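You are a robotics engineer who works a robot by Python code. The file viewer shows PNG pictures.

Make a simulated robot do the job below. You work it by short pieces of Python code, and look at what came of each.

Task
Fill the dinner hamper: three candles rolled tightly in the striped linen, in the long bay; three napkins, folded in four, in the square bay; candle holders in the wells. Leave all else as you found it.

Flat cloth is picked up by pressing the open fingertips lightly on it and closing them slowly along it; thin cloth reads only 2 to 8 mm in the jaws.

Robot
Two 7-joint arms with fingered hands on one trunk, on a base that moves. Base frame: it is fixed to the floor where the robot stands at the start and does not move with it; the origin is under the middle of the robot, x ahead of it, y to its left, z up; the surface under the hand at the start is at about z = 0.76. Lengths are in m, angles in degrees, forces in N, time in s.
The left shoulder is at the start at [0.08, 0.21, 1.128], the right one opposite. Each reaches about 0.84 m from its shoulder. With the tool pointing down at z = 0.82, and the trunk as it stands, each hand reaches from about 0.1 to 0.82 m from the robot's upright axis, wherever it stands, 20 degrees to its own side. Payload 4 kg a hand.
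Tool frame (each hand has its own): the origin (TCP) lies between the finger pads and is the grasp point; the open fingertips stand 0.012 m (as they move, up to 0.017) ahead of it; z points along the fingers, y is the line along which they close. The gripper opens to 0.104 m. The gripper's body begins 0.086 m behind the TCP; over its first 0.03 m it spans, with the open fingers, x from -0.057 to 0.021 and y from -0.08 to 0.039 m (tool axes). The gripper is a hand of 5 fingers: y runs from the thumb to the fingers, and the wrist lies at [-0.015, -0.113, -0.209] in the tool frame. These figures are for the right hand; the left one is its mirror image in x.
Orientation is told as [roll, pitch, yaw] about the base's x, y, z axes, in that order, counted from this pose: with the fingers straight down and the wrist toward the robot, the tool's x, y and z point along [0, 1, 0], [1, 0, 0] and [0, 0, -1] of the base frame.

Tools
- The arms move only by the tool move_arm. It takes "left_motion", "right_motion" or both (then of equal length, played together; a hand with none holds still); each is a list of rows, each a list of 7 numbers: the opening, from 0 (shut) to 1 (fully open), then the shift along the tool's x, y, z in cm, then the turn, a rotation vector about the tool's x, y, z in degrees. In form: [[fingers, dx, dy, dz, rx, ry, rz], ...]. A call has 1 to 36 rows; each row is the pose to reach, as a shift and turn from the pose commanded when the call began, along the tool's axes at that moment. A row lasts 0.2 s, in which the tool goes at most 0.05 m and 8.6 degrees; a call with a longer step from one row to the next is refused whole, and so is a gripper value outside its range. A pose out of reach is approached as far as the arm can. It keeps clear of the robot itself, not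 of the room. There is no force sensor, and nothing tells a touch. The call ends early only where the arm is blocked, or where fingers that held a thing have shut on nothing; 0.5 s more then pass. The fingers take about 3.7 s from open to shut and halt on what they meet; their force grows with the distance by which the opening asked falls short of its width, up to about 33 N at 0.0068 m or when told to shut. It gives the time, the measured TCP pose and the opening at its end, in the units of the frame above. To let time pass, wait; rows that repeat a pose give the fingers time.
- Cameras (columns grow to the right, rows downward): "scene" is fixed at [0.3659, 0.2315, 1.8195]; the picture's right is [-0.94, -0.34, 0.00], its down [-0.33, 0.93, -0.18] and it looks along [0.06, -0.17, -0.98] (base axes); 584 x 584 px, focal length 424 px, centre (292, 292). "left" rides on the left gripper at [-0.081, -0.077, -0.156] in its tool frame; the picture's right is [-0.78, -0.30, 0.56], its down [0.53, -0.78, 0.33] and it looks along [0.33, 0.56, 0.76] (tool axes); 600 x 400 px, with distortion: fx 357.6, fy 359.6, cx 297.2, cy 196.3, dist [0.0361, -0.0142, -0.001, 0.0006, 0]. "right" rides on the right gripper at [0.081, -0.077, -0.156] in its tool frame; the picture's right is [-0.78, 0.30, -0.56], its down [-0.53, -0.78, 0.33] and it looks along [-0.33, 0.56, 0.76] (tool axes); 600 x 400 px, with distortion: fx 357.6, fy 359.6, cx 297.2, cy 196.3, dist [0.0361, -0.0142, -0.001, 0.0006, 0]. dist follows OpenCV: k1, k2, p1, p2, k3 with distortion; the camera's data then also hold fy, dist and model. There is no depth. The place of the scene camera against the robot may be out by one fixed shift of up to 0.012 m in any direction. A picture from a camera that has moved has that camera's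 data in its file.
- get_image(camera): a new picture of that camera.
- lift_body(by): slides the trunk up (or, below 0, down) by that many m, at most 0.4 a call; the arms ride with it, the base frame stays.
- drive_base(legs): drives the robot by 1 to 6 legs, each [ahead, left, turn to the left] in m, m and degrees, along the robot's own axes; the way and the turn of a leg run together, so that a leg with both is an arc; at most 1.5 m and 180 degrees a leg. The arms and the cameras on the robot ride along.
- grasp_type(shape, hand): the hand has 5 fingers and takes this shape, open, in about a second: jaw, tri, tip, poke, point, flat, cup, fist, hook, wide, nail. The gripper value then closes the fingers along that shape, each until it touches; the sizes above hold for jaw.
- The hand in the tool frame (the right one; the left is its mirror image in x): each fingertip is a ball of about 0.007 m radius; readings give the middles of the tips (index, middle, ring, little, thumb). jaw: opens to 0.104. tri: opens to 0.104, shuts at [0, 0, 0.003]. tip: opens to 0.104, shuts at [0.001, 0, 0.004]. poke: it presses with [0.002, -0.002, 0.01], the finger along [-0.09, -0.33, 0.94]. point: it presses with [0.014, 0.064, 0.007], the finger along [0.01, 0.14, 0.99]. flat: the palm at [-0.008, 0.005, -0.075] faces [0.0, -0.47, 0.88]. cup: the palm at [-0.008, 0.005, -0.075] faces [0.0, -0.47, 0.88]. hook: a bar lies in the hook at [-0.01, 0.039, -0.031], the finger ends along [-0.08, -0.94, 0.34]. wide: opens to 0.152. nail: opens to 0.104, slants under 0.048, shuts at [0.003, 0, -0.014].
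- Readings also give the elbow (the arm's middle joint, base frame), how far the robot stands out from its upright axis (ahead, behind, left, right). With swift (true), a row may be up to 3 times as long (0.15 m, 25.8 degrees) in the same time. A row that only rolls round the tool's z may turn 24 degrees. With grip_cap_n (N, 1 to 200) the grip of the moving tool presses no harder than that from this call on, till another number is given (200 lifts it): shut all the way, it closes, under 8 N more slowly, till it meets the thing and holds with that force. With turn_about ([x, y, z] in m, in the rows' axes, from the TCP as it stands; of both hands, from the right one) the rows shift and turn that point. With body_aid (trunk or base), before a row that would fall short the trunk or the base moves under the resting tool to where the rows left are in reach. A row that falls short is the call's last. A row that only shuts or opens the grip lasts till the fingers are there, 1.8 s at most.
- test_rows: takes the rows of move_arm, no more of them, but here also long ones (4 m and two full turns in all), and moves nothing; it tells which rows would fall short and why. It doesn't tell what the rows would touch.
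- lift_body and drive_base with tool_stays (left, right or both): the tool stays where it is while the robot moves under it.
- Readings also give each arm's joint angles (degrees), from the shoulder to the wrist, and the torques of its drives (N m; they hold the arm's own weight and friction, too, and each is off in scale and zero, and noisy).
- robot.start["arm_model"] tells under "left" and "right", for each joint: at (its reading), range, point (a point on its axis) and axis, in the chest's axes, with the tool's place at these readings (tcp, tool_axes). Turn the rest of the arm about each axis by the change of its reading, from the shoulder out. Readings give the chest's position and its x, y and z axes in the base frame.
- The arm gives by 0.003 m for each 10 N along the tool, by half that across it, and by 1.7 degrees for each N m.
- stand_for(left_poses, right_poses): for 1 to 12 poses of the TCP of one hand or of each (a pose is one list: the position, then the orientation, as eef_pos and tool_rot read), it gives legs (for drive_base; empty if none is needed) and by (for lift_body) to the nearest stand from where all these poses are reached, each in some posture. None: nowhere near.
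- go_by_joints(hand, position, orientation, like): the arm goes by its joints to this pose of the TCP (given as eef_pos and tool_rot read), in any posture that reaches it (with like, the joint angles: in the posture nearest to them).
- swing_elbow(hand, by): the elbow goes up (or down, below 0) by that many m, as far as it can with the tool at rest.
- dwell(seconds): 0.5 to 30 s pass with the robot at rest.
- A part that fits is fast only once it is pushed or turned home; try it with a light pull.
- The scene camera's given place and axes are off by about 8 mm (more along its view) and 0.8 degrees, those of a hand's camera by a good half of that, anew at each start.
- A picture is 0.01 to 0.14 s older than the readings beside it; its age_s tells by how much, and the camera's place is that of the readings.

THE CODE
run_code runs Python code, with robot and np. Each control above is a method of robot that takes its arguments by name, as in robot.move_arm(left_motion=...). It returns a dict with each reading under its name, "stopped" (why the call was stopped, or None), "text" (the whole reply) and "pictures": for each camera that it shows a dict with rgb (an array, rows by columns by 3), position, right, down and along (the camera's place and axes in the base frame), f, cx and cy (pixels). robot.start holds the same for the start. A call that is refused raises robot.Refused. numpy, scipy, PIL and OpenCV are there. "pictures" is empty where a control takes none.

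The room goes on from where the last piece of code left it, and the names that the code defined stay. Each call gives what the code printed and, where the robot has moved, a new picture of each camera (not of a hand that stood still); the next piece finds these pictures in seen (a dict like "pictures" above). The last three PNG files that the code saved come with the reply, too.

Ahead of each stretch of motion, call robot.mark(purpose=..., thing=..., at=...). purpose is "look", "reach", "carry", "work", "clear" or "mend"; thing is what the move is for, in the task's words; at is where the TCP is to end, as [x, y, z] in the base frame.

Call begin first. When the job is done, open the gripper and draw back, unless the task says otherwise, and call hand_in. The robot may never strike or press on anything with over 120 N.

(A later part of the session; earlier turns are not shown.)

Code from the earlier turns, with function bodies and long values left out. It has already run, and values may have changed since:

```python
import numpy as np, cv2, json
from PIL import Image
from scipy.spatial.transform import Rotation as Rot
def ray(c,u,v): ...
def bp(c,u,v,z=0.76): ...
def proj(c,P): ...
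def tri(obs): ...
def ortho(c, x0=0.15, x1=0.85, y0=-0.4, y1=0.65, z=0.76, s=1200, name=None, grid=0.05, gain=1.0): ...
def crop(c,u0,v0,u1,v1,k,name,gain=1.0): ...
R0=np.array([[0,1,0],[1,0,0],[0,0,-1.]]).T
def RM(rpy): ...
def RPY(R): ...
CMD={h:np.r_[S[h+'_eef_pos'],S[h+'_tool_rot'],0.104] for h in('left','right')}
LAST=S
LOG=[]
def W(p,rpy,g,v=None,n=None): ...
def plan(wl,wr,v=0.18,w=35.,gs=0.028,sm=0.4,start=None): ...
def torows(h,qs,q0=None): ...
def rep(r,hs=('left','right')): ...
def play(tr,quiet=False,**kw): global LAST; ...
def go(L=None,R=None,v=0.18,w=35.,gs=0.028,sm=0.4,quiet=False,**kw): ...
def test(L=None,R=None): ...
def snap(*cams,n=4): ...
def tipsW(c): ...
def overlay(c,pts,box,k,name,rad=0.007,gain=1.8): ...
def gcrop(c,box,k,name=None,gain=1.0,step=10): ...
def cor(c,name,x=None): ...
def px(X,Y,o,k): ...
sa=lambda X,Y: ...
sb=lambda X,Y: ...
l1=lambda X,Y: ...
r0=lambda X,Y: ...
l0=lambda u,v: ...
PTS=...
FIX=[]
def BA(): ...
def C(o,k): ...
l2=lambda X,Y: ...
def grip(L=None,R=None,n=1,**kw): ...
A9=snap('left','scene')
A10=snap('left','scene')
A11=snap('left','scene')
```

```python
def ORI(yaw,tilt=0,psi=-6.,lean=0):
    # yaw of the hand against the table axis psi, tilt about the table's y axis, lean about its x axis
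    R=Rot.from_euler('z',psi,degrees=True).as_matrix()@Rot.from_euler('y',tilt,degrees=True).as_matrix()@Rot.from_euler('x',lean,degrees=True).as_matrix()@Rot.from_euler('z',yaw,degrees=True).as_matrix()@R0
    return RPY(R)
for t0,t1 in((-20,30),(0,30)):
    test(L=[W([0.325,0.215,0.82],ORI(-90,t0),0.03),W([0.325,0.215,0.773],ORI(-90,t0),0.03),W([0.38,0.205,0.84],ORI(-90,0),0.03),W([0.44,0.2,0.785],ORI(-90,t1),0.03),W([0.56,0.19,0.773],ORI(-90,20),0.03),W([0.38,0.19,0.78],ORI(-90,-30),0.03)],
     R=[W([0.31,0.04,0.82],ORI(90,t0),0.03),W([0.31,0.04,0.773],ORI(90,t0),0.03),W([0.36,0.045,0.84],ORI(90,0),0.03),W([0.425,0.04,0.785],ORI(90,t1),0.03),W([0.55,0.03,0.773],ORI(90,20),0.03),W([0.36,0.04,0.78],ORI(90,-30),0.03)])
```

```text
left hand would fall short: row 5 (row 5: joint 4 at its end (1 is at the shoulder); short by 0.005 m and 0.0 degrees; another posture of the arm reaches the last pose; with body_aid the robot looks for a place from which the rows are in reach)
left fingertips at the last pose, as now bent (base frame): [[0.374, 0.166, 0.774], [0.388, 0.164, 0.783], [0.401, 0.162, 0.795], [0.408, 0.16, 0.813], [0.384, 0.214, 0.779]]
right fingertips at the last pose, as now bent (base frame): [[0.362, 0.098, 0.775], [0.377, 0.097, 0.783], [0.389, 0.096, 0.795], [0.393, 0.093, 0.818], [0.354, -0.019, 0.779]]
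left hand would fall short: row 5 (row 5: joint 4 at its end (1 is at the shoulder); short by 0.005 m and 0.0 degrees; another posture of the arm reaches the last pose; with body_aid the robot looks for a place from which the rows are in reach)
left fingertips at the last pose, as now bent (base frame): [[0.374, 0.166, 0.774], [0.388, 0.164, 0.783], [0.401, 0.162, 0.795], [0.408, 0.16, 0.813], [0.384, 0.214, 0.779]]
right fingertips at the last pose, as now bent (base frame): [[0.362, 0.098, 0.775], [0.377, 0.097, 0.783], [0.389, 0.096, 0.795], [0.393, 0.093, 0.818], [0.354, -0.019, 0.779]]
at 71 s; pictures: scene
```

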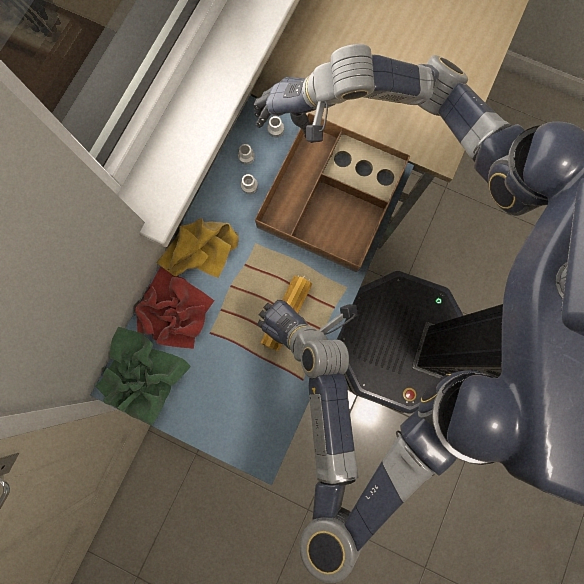

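```python
robot.mark(purpose='reach',thing='striped linen',at=[0.326,0.215,0.773])
for h in('left','right'):
    LAST=robot.grasp_type(shape='tip',hand=h);CMD[h][6]=0.104
    print(h,LAST[h+'_fingertips'],LAST[h+'_finger_gap'],LAST['time_s'])
go(L=[W([0.37,0.20,0.845],ORI(-55,-5),0.065),W([0.326,0.217,0.835],ORI(-90,-15),0.03),W([0.326,0.217,0.795],ORI(-90,-15),0.028,v=0.1)],
   R=[W([0.42,-0.09,0.92],ORI(50,-5),0.065),W([0.312,0.035,0.845],ORI(90,-15),0.03),W([0.310,0.038,0.795],ORI(90,-15),0.028,v=0.1)])
A12=snap('left','right','scene')
for h in('left','right'): print(h,LAST[h+'_fingertips'],tipsW(A12[h]),LAST[h+'_elbow'])
```

```text
left [[-0.0011, 0.058, 0.0015], [0.0091, -0.0038, -0.0434], [0.0259, -0.0082, -0.0503], [0.0361, -0.0078, -0.0573], [0.0001, -0.058, 0.0021]] 0.0926 72.0
right [[0.0003, 0.0582, 0.003], [-0.0097, -0.0031, -0.0461], [-0.0249, -0.008, -0.0526], [-0.0367, -0.0085, -0.0552], [-0.0007, -0.0586, 0.0024]] 0.1032 72.9
left pos [0.3253 0.2165 0.7961] rot [14.9, -0.2, -96.0] gap 0.0294 err mm [-0.7 -0.5  1.1] 
   J [89.6, 79.4, -115.0, 117.1, 104.6, -48.8, -86.4] T [-0.64, 7.2, 4.26, 4.68, 0.52, 0.43, 0.0]
right pos [0.3093 0.0372 0.7954] rot [-14.8, 0.1, 83.9] gap 0.0281 err mm [-0.7 -0.8  0.4] 
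   J [39.3, 43.5, -103.1, 121.7, 32.2, -66.6, -6.1] T [-0.46, 4.26, 3.54, 4.1, -0.27, 0.66, -0.02]
t 77.6 stopped None
left [[-0.0008, 0.021, 0.0042], [0.0097, -0.0038, -0.0477], [0.0254, -0.0066, -0.0538], [0.0362, -0.0078, -0.0609], [-0.0004, -0.0219, 0.0028]] [[0.3234 0.1956 0.7919]
 [0.3228 0.2208 0.8447]
 [0.3367 0.2221 0.8546]
 [0.3454 0.2225 0.8642]
 [0.3279 0.2382 0.7932]] [0.064, 0.507, 1.081]
right [[0.0, 0.0193, 0.005], [-0.009, -0.0045, -0.0472], [-0.0254, -0.0061, -0.0553], [-0.0365, -0.0076, -0.0611], [-0.0002, -0.0214, 0.0025]] [[0.3126 0.0562 0.7905]
 [0.3055 0.0332 0.8433]
 [0.319  0.0301 0.8554]
 [0.3281 0.0277 0.8638]
 [0.3079 0.0158 0.7931]] [0.23, -0.358, 0.914]
at 78 s; pictures: scene, right, left
```

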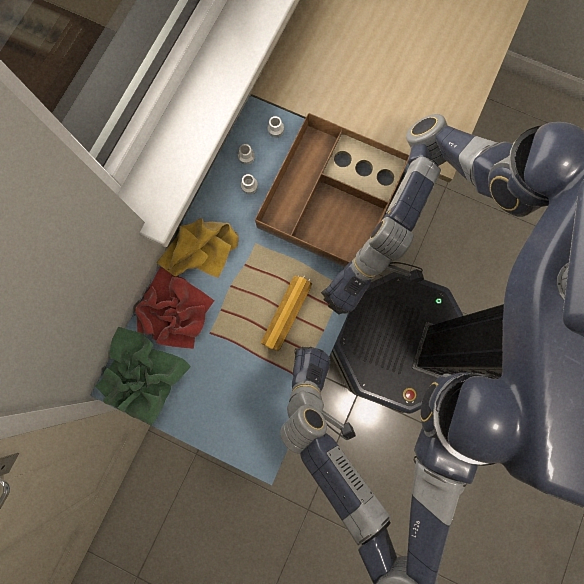

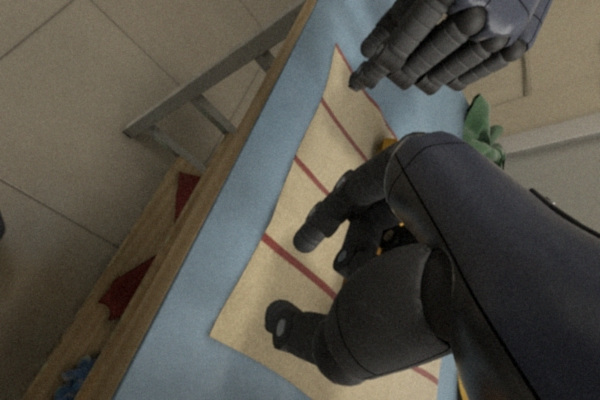

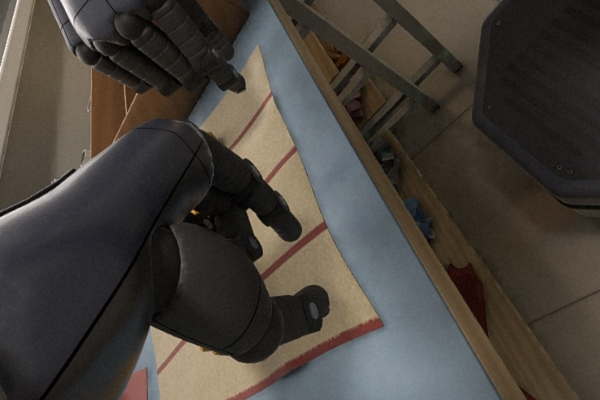

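```python
a=gcrop(A12['left'],(220,20,420,350),4,None,1.6,20);b=gcrop(A12['right'],(190,20,390,350),4,None,1.6,20)
Image.fromarray(np.hstack([a,b])).save('a.png')
def omark(c,pts,x0,x1,y0,y1,z,s,name=None,grid=0.01,gain=1.3):
    im=ortho(c,x0,x1,y0,y1,z,s,None,grid,gain)
    for p in pts: cv2.circle(im,(int((y1-p[1])*s),int((x1-p[0])*s)),max(3,int(0.007*s)),(0,255,0),1)
    if name: Image.fromarray(im).save(name)
    return im
pts=[tipsW(A12[h])[i] for h in('left','right') for i in(0,4)]
Image.fromarray(np.vstack([omark(C(A12,h),pts,0.27,0.36,-0.02,0.28,0.763,4000,gain=1.6) for h in('left','right')]+[omark(C(A11,'scene'),pts,0.27,0.36,-0.02,0.28,0.763,4000)])).save('b.png')
```

```text
at 78 s; pictures: a.png, b.png
```

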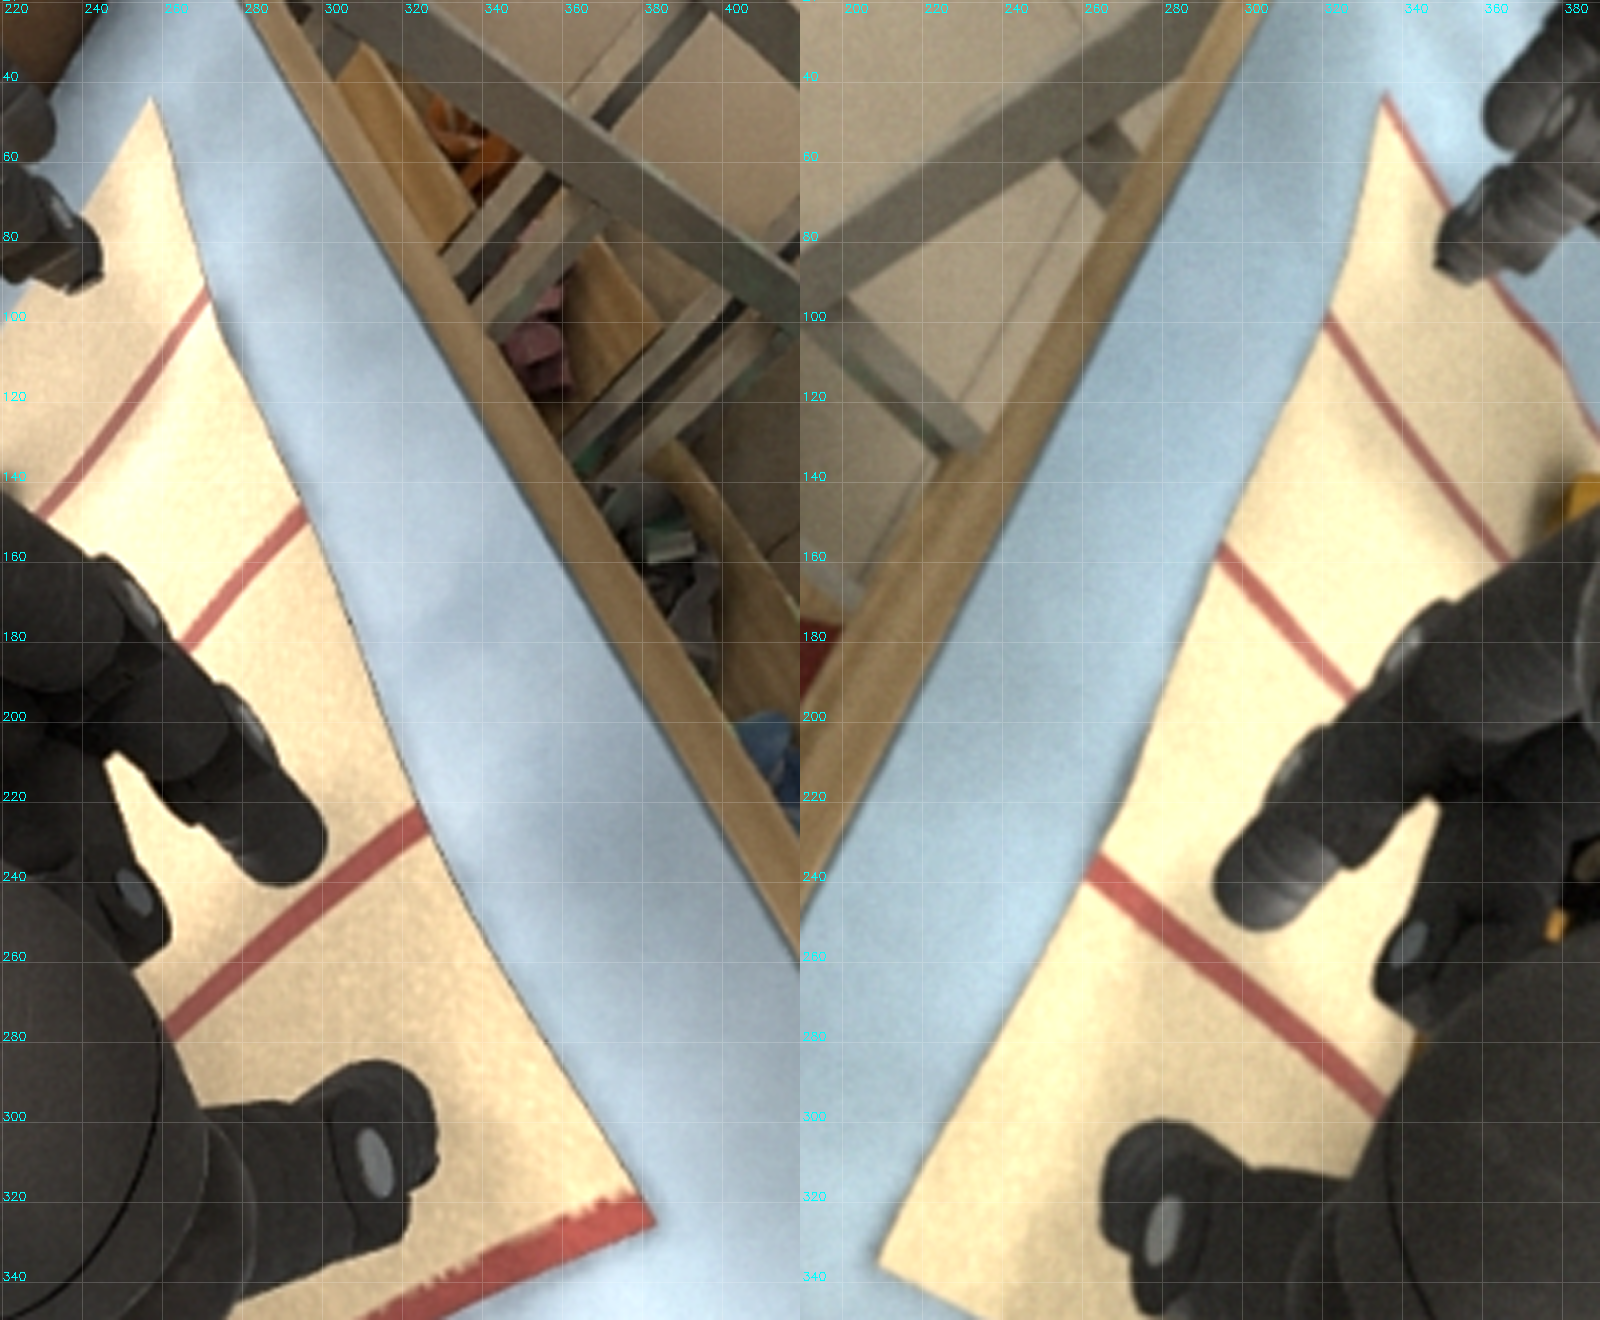

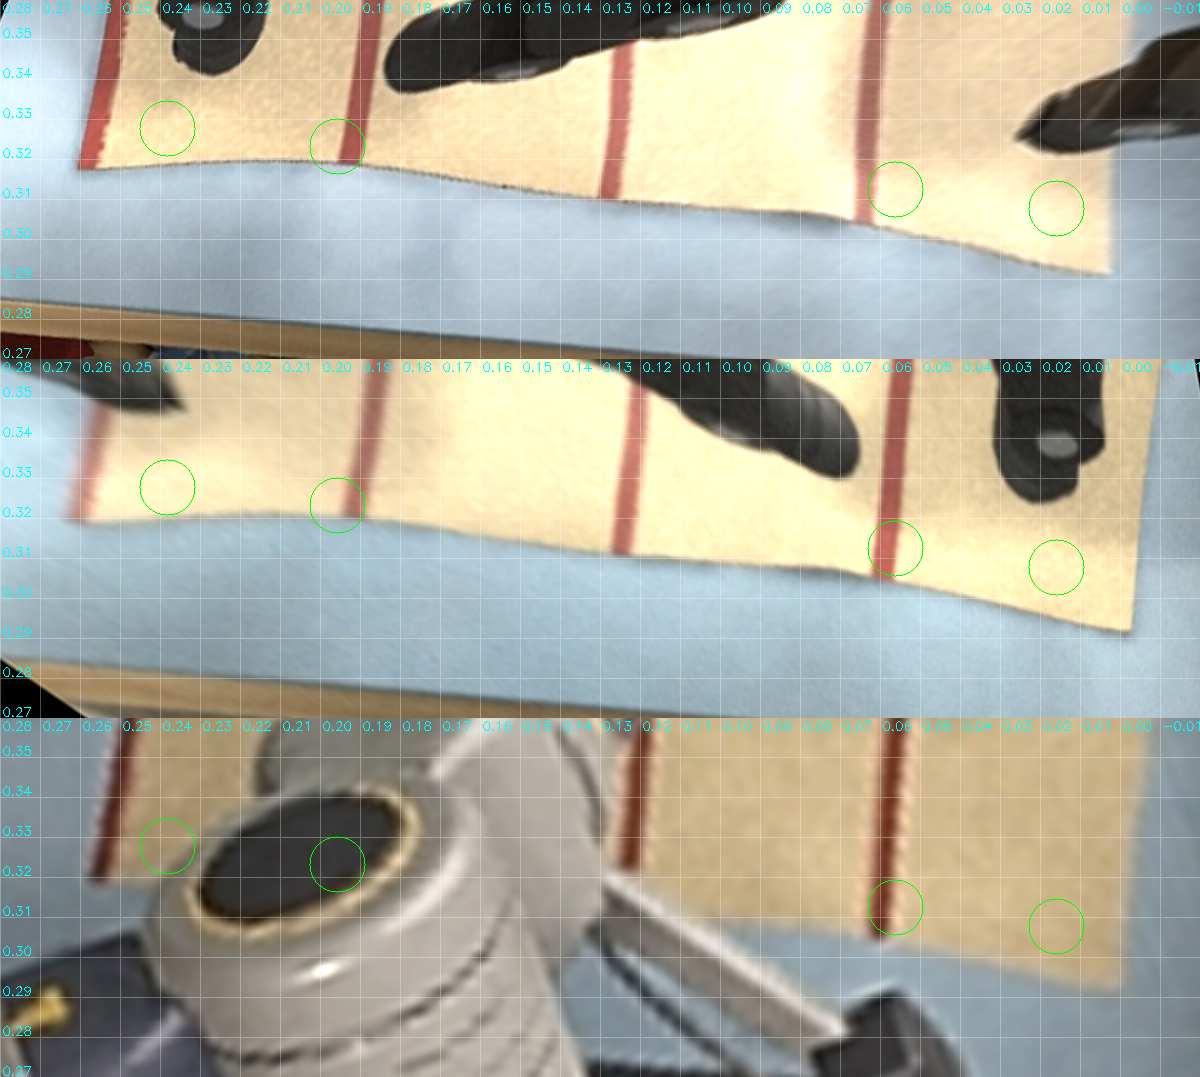

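```python
la=lambda X,Y:(A12['left'],'left')+px(X,Y,(220,20),4)
ra=lambda X,Y:(A12['right'],'right')+px(X-800,Y,(190,20),4)
def so(o,x,y,z=0.763): return (o['scene'],'scene')+tuple(proj(C(o,'scene'),[x,y,z]))
PTS['nNR']=([la(151,96),ra(877,1266),so(A11,0.2915,0.0005)],0.0015,0.001)
PTS['nNL']=([la(657,1223),ra(1385,91),so(A11,0.3187,0.2578)],0.0015,0.001)
PTS['n4']=([la(209,290),ra(1091,864),so(A11,0.3045,0.0603)],0.0015,0.001)
PTS['n3']=([la(306,511),ra(1218,550)],0.0015,0.001)
PTS['n2']=([la(424,818),ra(1326,316)],0.0015,0.001)
FIX.append(la(282,840)+(tipsW(A12['left'])[0],1.5));FIX.append(ra(1260,886)+(tipsW(A12['right'])[0],1.5))
ZT=BA()
go(L=[W([0.3315,0.217,0.785],ORI(-90,-15),0.028,v=0.05),W([0.3315,0.217,0.7715],ORI(-90,-15),0.028,v=0.03)],
   R=[W([0.3105,0.038,0.785],ORI(90,-15),0.028,v=0.05),W([0.3105,0.038,0.7722],ORI(90,-15),0.028,v=0.03)],sm=0.2)
A13=snap('left','right')
for h in('left','right'): print(h,tipsW(A13[h])[[0,4]])
```

```text
linFL [0.5769 0.2292 0.7627] [-0.1  0.2 -0.1  0.2  0.5 -0.4]
redNL [0.6001 0.2767 0.7621] [ 0.2 -0.1 -0.1 -0.  -0.4 -0. ]
grn [0.5905 0.3196 0.762 ] [ 0.  -0.1  0.  -0.4 -0.2  0.5]
w3 [0.5214 0.2575 0.7708] [ 0.1  0.2 -0.1 -0.5]
w2 [0.4672 0.2468 0.771 ] [ 0.4 -0.3 -0.7  0.2]
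st2 [0.573  0.1636 0.7629] [ 0.  -0.  -0.1 -0. ]
red2 [0.5962 0.1471 0.7616] [-0.   0.2  0.1 -0.5]
tabNL [0.3073 0.5095 0.7609] [-0.  -0.2 -0.3  0.4]
b3 [0.5454 0.4521 0.781 ] [-0.2  0.1  0.7  0.3]
b2 [0.4687 0.4428 0.7811] [-0.4  0.1  1.1  0.7]
h1 [ 0.6214 -0.1657  0.8068] [ 0.2  0.2  0.8 -0.4]
h2 [ 0.6588 -0.2407  0.8065] [ 0.   0.1  0.4 -0.1]
h3 [ 0.6153 -0.3438  0.7999] [-0.   0.   0.2  0.1]
hamFL [ 0.5626 -0.069   0.8226] [-0.2 -0.1 -0.4  0.5]
nNR [ 0.2926 -0.0009  0.7621] [-0.3  0.  -0.  -0.9  0.1 -0.6]
nNL [0.3188 0.259  0.7626] [-0.6  0.1 -0.7  0.7  0.2  0.4]
n4 [0.3054 0.0605 0.7621] [-0.7 -0.2 -0.2 -0.2 -0.1  0. ]
n3 [0.3116 0.1252 0.762 ] [-0.6 -0.1 -0.1 -0.3]
n2 [0.3203 0.191  0.7625] [-0.2  0.1 -0.4 -0.1]
fix left [2.1 2. ]
fix left [ 0.2 -0. ]
fix left [2.  0.8]
fix right [ 2.4 -0.6]
fix right [ 0.2 -0.7]
fix right [-0.6  1.1]
fix scene [-0.  -0.1]
fix left [-0.6 -2.5]
fix right [-1.2  1.3]
scene [-0.6002 -0.7174 -2.4001] [-0.7695  0.4194 -0.4609]
left [0.2839 1.7122 2.2575] [-0.0153  0.4134  0.351 ]
right [-1.1305 -3.2632  4.332 ] [ 0.0157  0.0287 -0.0667]
ZT 0.7609157831362957 +- 0.0005129114865626138 cost 20.10253505862333
left pos [0.331  0.2161 0.7728] rot [14.9, -0.1, -96.0] gap 0.0294 err mm [-0.5 -0.9  1.3] 
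   J [87.9, 77.1, -118.1, 113.7, 103.2, -46.5, -88.2] T [0.0, 6.83, 3.89, 4.36, 0.63, 0.2, -0.14]
right pos [0.3097 0.0376 0.7732] rot [-14.8, 0.1, 83.9] gap 0.0283 err mm [-0.8 -0.4  1. ] 
   J [41.9, 42.2, -107.6, 119.1, 29.9, -62.5, -7.0] T [-0.08, 4.46, 2.79, 3.69, -0.15, 0.55, -0.09]
t 79.1 stopped None
left [[0.3293 0.1957 0.7681]
 [0.3336 0.2378 0.77  ]]
right [[0.3125 0.058  0.7695]
 [0.3083 0.0162 0.7709]]
at 79 s; pictures: scene, right, left
```

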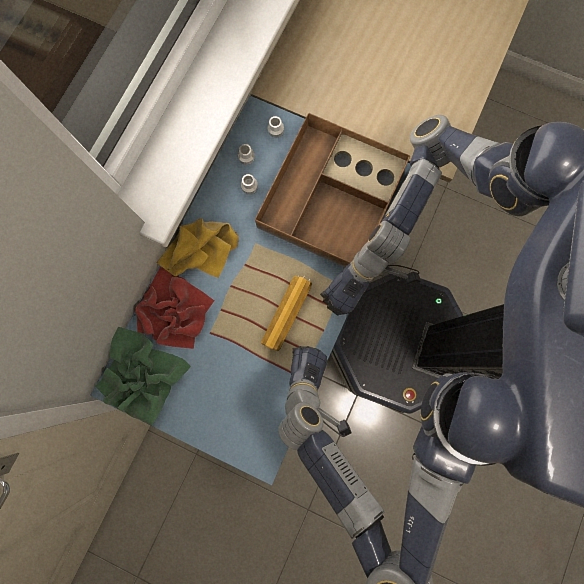

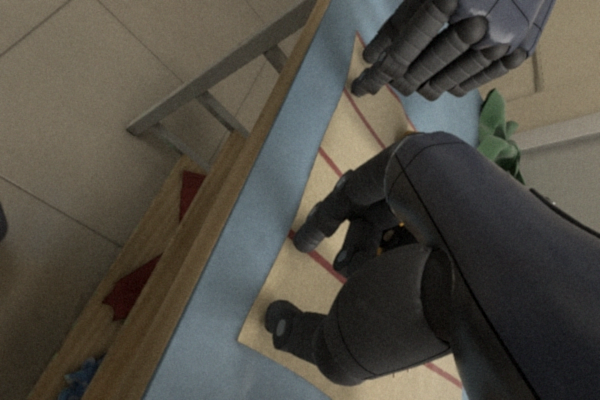

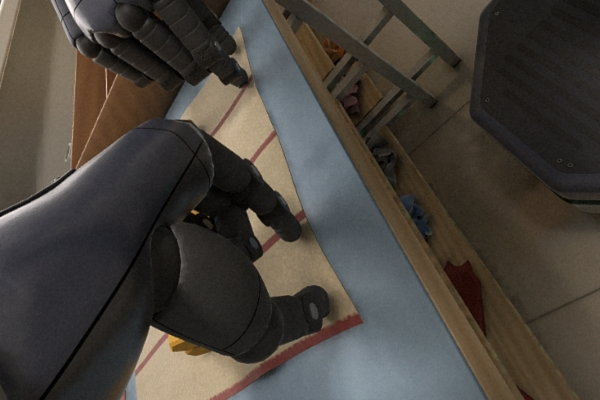

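```python
robot.mark(purpose='work',thing='striped linen',at=[0.44,0.2,0.785])
ey=np.array([np.sin(np.radians(6)),np.cos(np.radians(6)),0]);ex=np.array([ey[1],-ey[0],0]);ez=np.array([0,0,1.])
pl=np.array([0.3315,0.217,0.7698]);pr=np.array([0.3105,0.038,0.7698])
go(L=[W(pl,ORI(-90,-15),0.028,n=1),W(pl-0.012*ey,ORI(-90,-15),0.0,n=8)],R=[W(pr,ORI(90,-15),0.028,n=1),W(pr+0.012*ey,ORI(90,-15),0.0,n=8)],sm=0.2)
for h in('left','right'): print(h,LAST[h+'_fingertips'])
A14=snap('left','right')
Image.fromarray(np.hstack([gcrop(A14['left'],(220,150,420,380),4,None,1.6,50),gcrop(A14['right'],(190,150,390,380),4,None,1.6,50)])).save('a.png')
```

```text
left pos [0.3299 0.2043 0.771 ] rot [14.9, -0.2, -96.0] gap 0.0 err mm [-0.3 -0.8  1.2] 
   J [86.4, 76.6, -118.8, 114.7, 100.9, -44.9, -85.2] T [-0.04, 7.07, 4.47, 5.01, 0.58, 0.35, -0.02]
right pos [0.3107 0.0484 0.7718] rot [-14.9, 0.1, 83.9] gap 0.0047 err mm [-1.1 -1.5  2. ] 
   J [38.4, 41.1, -105.4, 117.5, 28.9, -63.3, -6.4] T [-0.47, 3.88, 2.55, 2.65, -0.21, 0.53, -0.03]
t 83.6 stopped None
left [[-0.0051, -0.004, 0.0005], [0.0087, -0.0026, -0.054], [0.0251, -0.0058, -0.0612], [0.036, -0.0075, -0.0654], [0.0056, 0.0028, 0.0004]]
right [[0.0025, 0.0036, 0.0014], [-0.0082, -0.0019, -0.0586], [-0.0245, -0.0036, -0.0649], [-0.0364, -0.0062, -0.0693], [-0.0014, -0.0053, 0.0006]]
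at 84 s; pictures: scene, right, left, a.png
```

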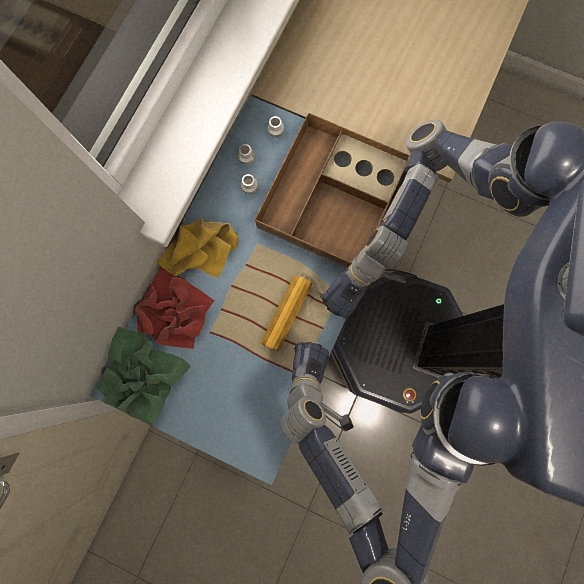

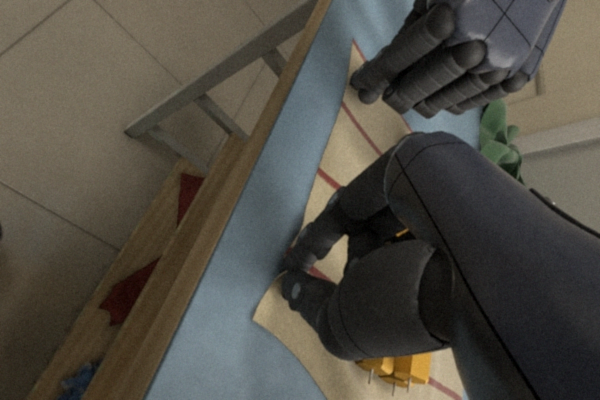

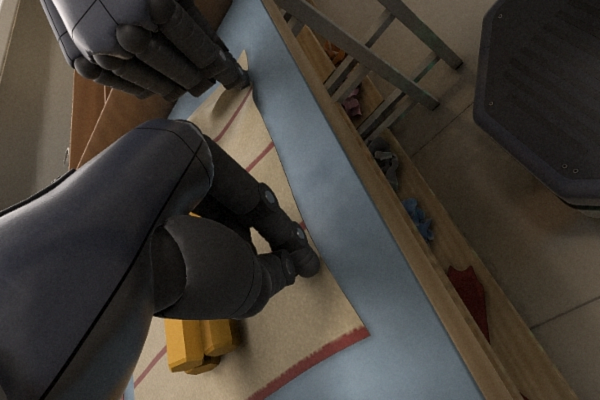

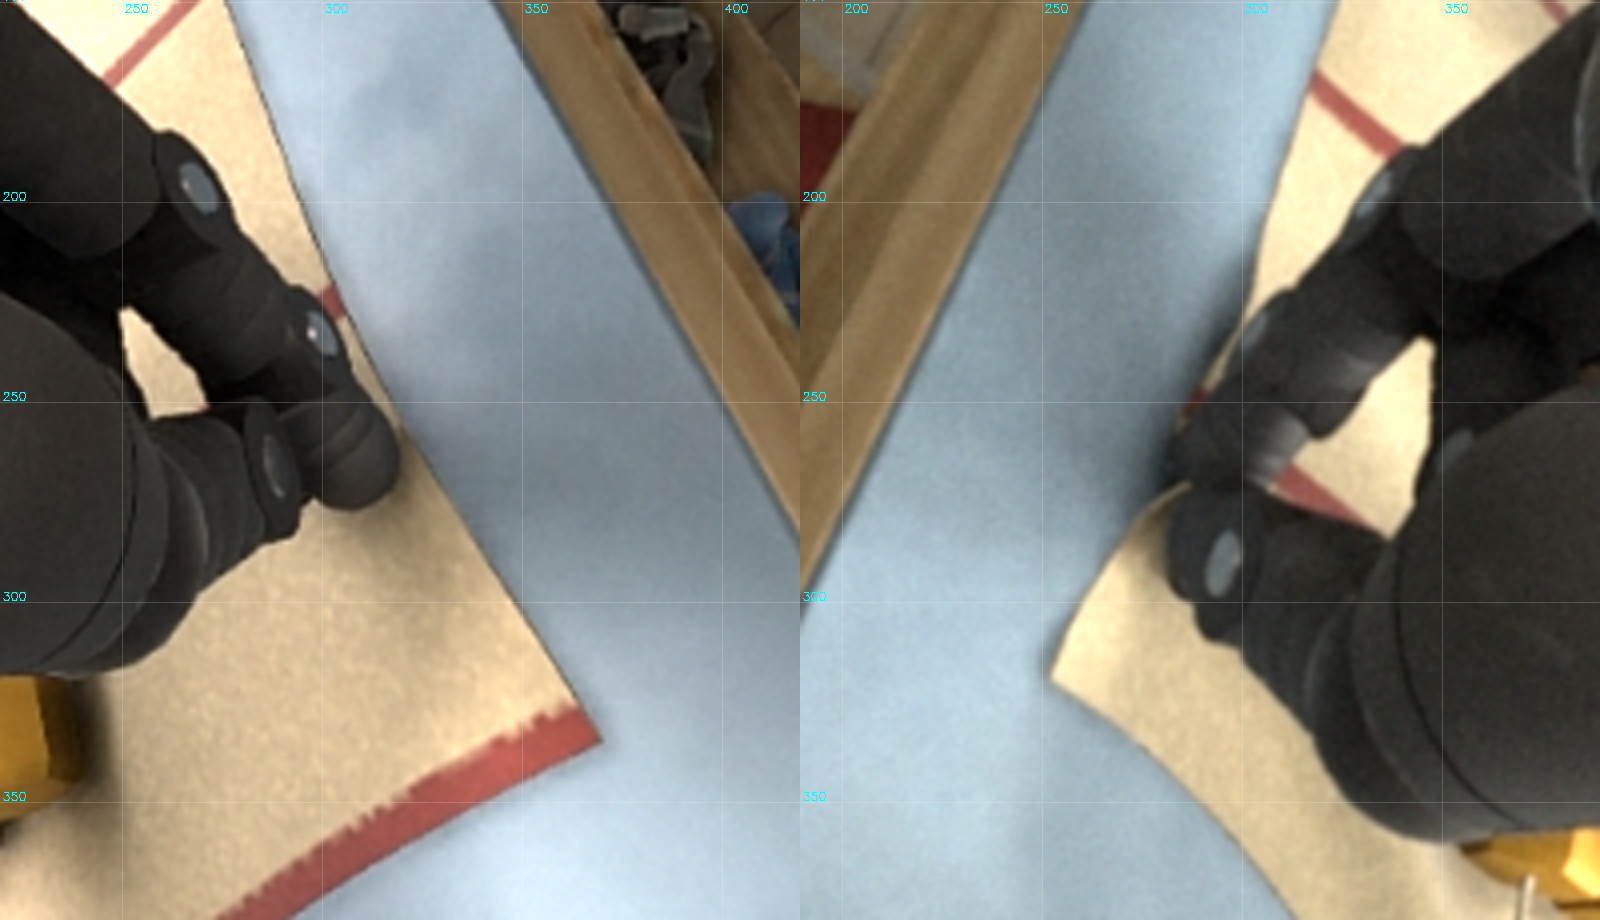

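```python
robot.mark(purpose='mend',thing='striped linen',at=[0.33,0.205,0.767])
pl=np.array([0.3315,0.217,0.7675])
go(L=[W(pl-0.011*ey+0.008*ez,ORI(-90,-15),0.002,n=1),W(pl+0.008*ez,ORI(-90,-15),0.028,n=5),W(pl,ORI(-90,-15),0.028,v=0.03)],sm=0.2)
print(LAST['left_fingertips'])
go(L=[W(pl-0.012*ey-0.0015*ez,ORI(-90,-15),0.0,n=8)],sm=0.2)
print(LAST['left_fingertips'])
A14=snap('left','right')
Image.fromarray(np.hstack([gcrop(A14['left'],(220,150,420,380),4,None,1.6,50),gcrop(A14['right'],(250,20,450,250),4,None,1.6,50)])).save('a.png')
```

```text
left pos [0.3299 0.2153 0.7725] rot [15.0, -0.3, -96.0] gap 0.0291 err mm [-1.6 -1.7  5. ] 
   J [88.3, 76.4, -117.9, 113.7, 102.7, -46.9, -88.3] T [-1.13, 6.63, 2.18, 2.96, -0.21, 0.19, -0.05]
t 85.8 stopped None
[[-0.0001, 0.0203, 0.0042], [0.0095, -0.0032, -0.0466], [0.0246, -0.0065, -0.0549], [0.0356, -0.0087, -0.0612], [0.0014, -0.0219, 0.0034]]
left pos [0.3297 0.2043 0.7671] rot [14.9, -0.1, -96.0] gap 0.0 err mm [-0.5 -0.8  1.1] 
   J [86.2, 76.5, -119.5, 114.3, 100.8, -44.3, -85.6] T [-0.41, 5.94, 4.05, 4.61, 0.54, 0.48, -0.1]
t 93.5 stopped None
[[-0.0068, -0.0213, -0.0086], [0.009, 0.0015, -0.051], [0.0251, -0.0057, -0.0604], [0.0353, -0.0063, -0.0676], [0.0075, 0.0113, -0.0027]]
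at 94 s; pictures: scene, left, a.png
```

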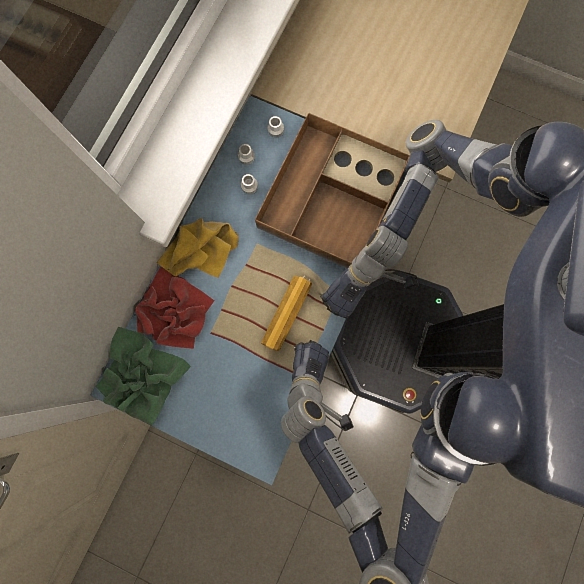

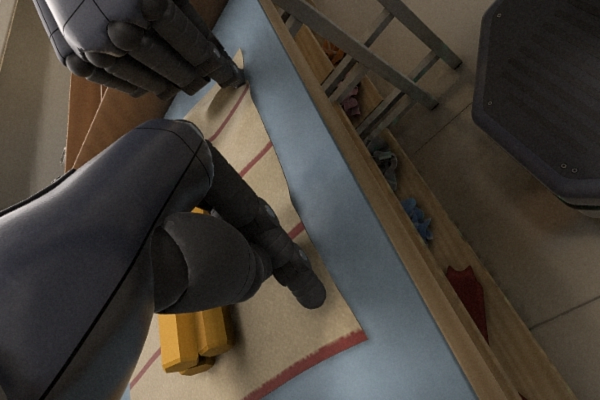

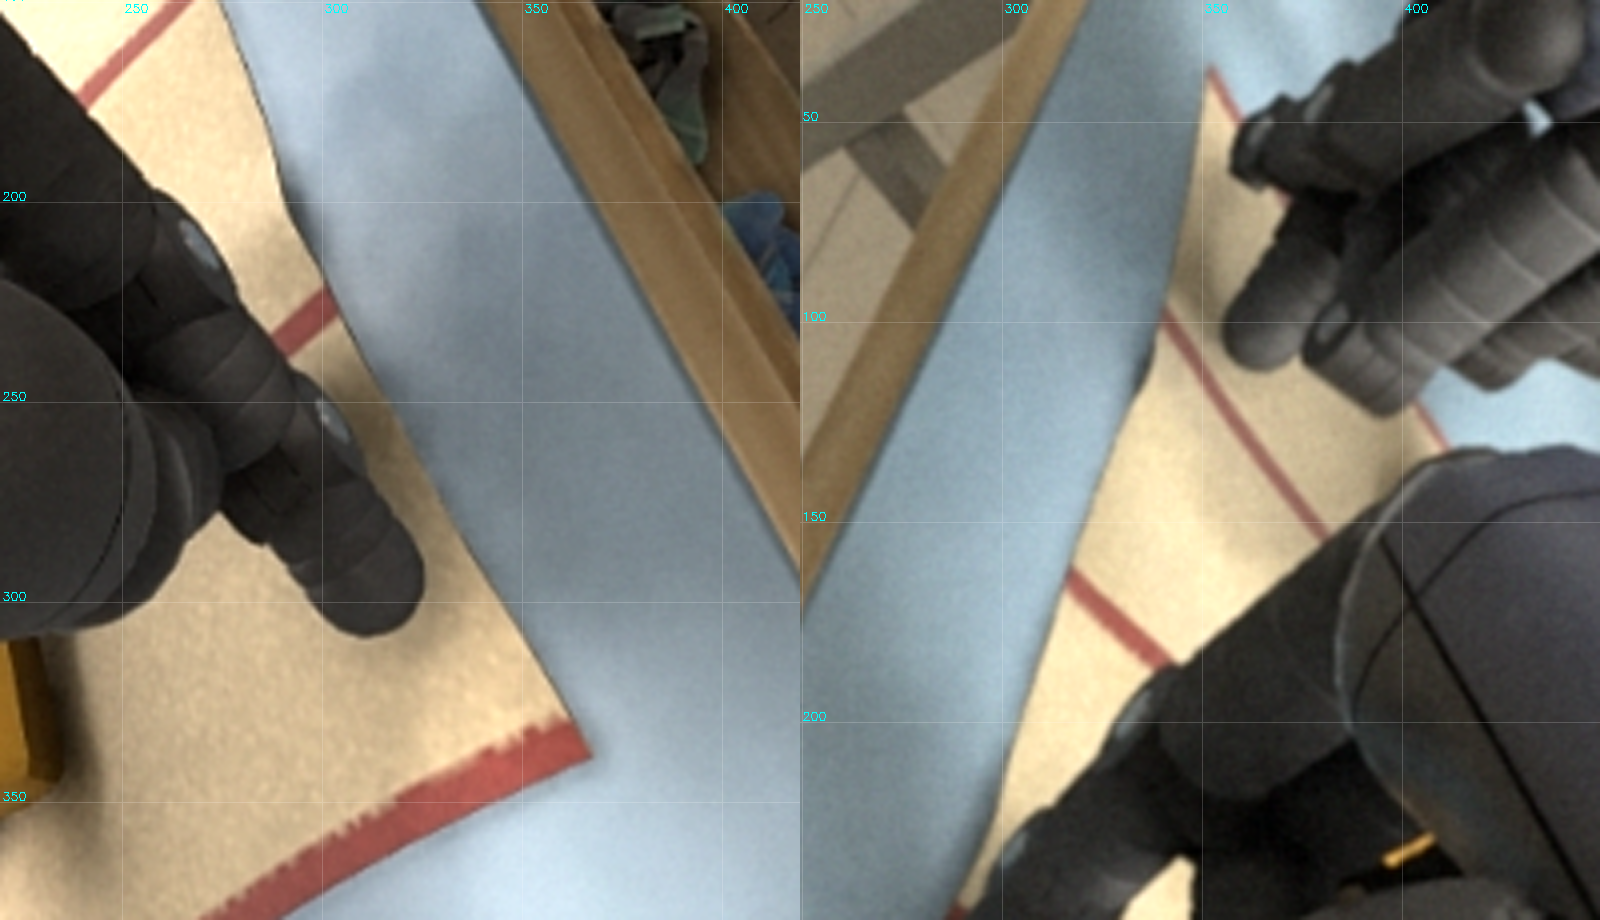

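```python
ims=[omark(C(o,'left'),[],0.30,0.38,0.13,0.28,0.7625,6000,gain=1.7) for o in LOG[-3:]]
Image.fromarray(np.vstack(ims)).save('a.png')
print(LAST['right_fingertips'],LAST['right_finger_gap'])
gcrop(A14['right'],(220,200,370,400),6,'b.png',2.2,50);
```

```text
[[0.0025, 0.0036, 0.0014], [-0.0082, -0.0019, -0.0586], [-0.0245, -0.0036, -0.0649], [-0.0364, -0.0062, -0.0693], [-0.0018, -0.0056, 0.0011]] 0.0047
at 94 s; pictures: a.png, b.png
```

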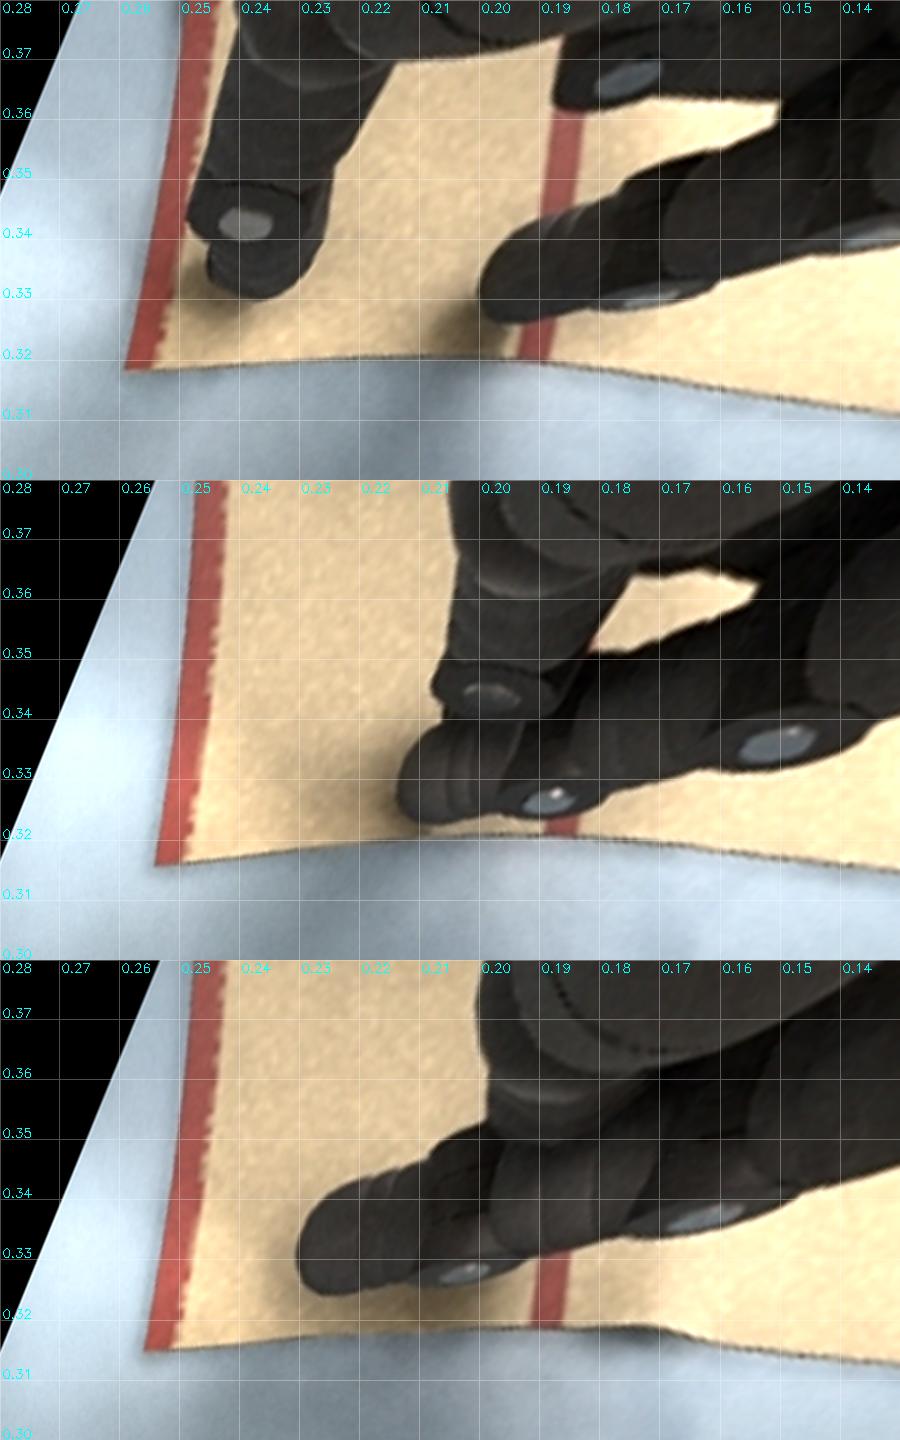

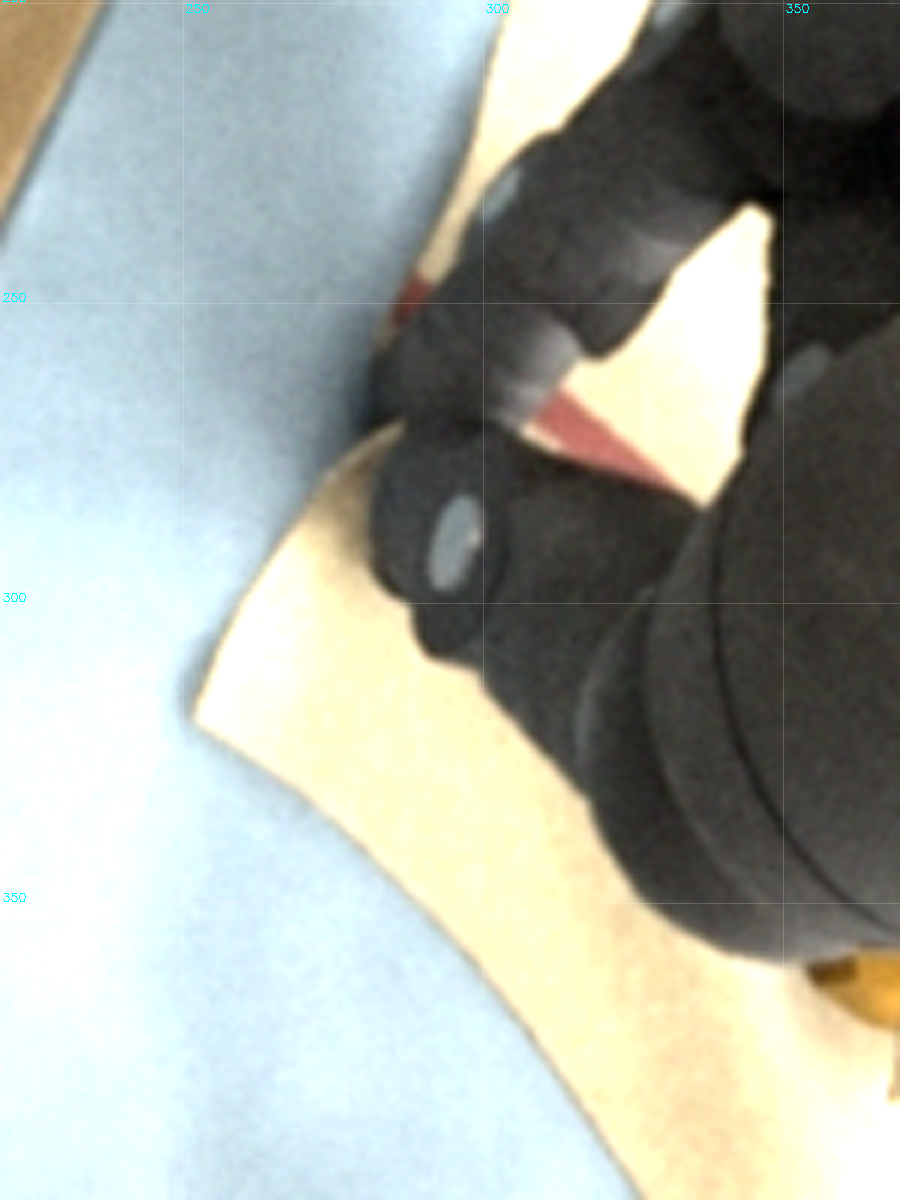

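```python
def quant(g0,gs,m=0.0033):
    # hold the opening until it changes by at least m; end exactly on each plateau
    out=[];cur=g0;n=len(gs)
    for i,g in enumerate(gs):
        j=i
        s=np.sign(g-cur)
        while j+1<n and (gs[j+1]-gs[j])*s>1e-6: j+=1
        end=gs[j]
        if abs(g-cur)>=m: cur=end if abs(end-g)<m else g
        elif j==i and abs(g-cur)>1e-6 and (cur>0.015 or abs(g-cur)>=0.003): cur=g
        out.append(cur)
    return np.array(out)
def go(L=None,R=None,v=0.18,w=35.,gs=0.028,sm=0.4,quiet=False,**kw):
    tr=plan(L,R,v,w,gs,sm)
    for h in tr: tr[h][:,6]=quant(CMD[h][6],tr[h][:,6])
    return play(tr,quiet,**kw)
robot.mark(purpose='mend',thing='striped linen',at=[0.335,0.215,0.771])
go(L=[W([0.333,0.212,0.795],ORI(-90,-3),0.0,v=0.08)],quiet=True)
LAST=robot.grasp_type(shape='tri',hand='left');CMD['left'][6]=0.104
go(L=[W([0.334,0.215,0.785],ORI(-90,0),0.030)])
print(LAST['left_fingertips'])
A15=snap('left')
omark(C(A15,'left'),tipsW(A15['left'])[[0,1,4]],0.30,0.38,0.13,0.28,0.7625,6000,'a.png',gain=1.7);print(tipsW(A15['left']))
```

```text
left pos [0.3332 0.2144 0.7867] rot [0.0, -0.2, -96.0] gap 0.0291 err mm [-0.8 -0.6  1.7] 
   J [76.4, 80.1, -112.2, 106.0, 112.1, -58.7, -78.5] T [-0.09, 7.33, 5.06, 3.59, 0.67, 0.26, -0.09]
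t 99.7 stopped None
[[-0.0072, 0.0214, 0.004], [0.0087, 0.0224, 0.004], [0.0248, -0.0068, -0.0556], [0.0363, -0.0078, -0.0617], [0.0, -0.0214, 0.0024]]
[[0.3238 0.1939 0.7828]
 [0.3395 0.1912 0.7828]
 [0.3586 0.2188 0.8423]
 [0.3701 0.2186 0.8484]
 [0.3354 0.2357 0.7842]]
at 100 s; pictures: scene, left, a.png
```

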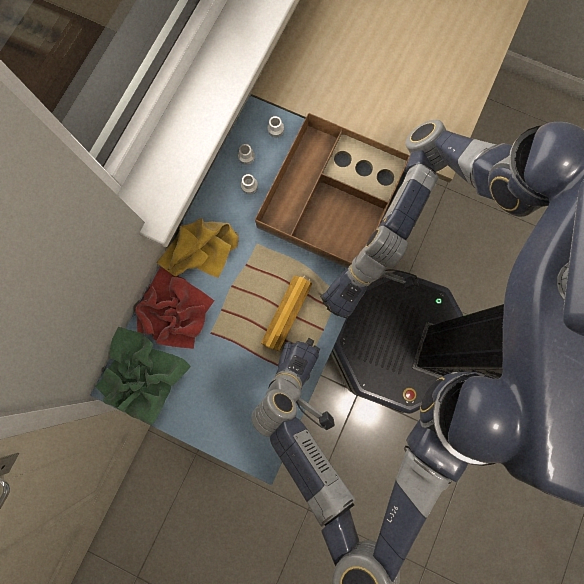

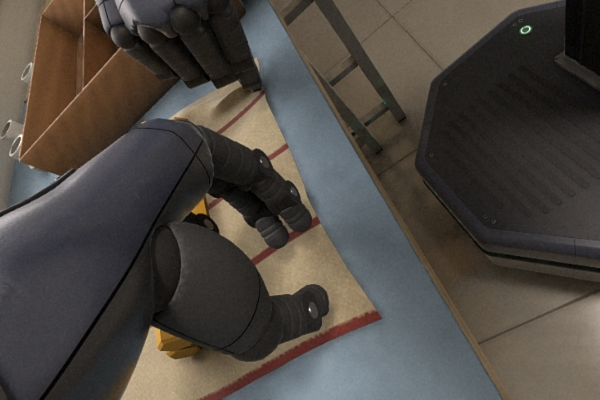

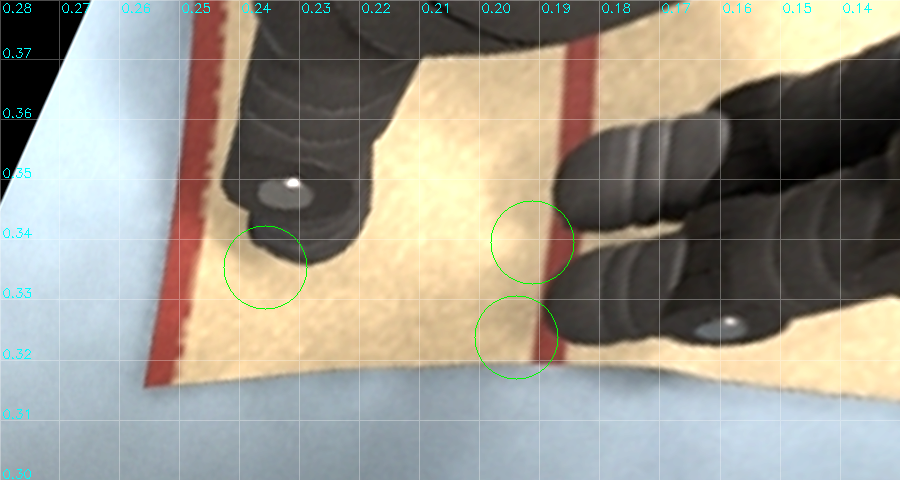

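```python
pl=np.array([0.3345,0.216,0.7697])
go(L=[W(pl,ORI(-90,0),0.030,v=0.03)],sm=0.2)
go(L=[W(pl-0.012*ey-0.001*ez,ORI(-90,0),0.0,n=7)],sm=0.0001)
print(LAST['left_fingertips'])
A16=snap('left','right')
Image.fromarray(np.hstack([gcrop(A16['left'],(220,150,420,380),4,None,1.6,50),gcrop(A16['right'],(250,20,450,250),4,None,1.6,50)])).save('a.png')
```

```text
left pos [0.3339 0.2148 0.7728] rot [0.0, -0.1, -96.0] gap 0.0296 err mm [-0.6 -1.2  3.1] 
   J [75.6, 79.2, -114.3, 104.4, 111.7, -57.0, -79.9] T [-1.13, 7.78, 4.05, 2.95, 0.2, 0.41, -0.18]
t 101.0 stopped None
left pos [0.3336 0.2024 0.772 ] rot [0.0, -0.2, -96.0] gap 0.0036 err mm [ 0.4 -1.7  3.3] 
   J [74.3, 78.6, -114.5, 105.3, 110.4, -55.7, -77.6] T [-0.19, 6.83, 2.68, 3.55, 0.01, -0.12, 0.01]
t 103.1 stopped None
[[-0.0099, 0.0084, 0.0025], [0.0094, 0.0058, 0.0024], [0.0253, -0.0042, -0.065], [0.0374, -0.005, -0.0702], [-0.0025, 0.0016, -0.001]]
at 103 s; pictures: scene, left, a.png
```

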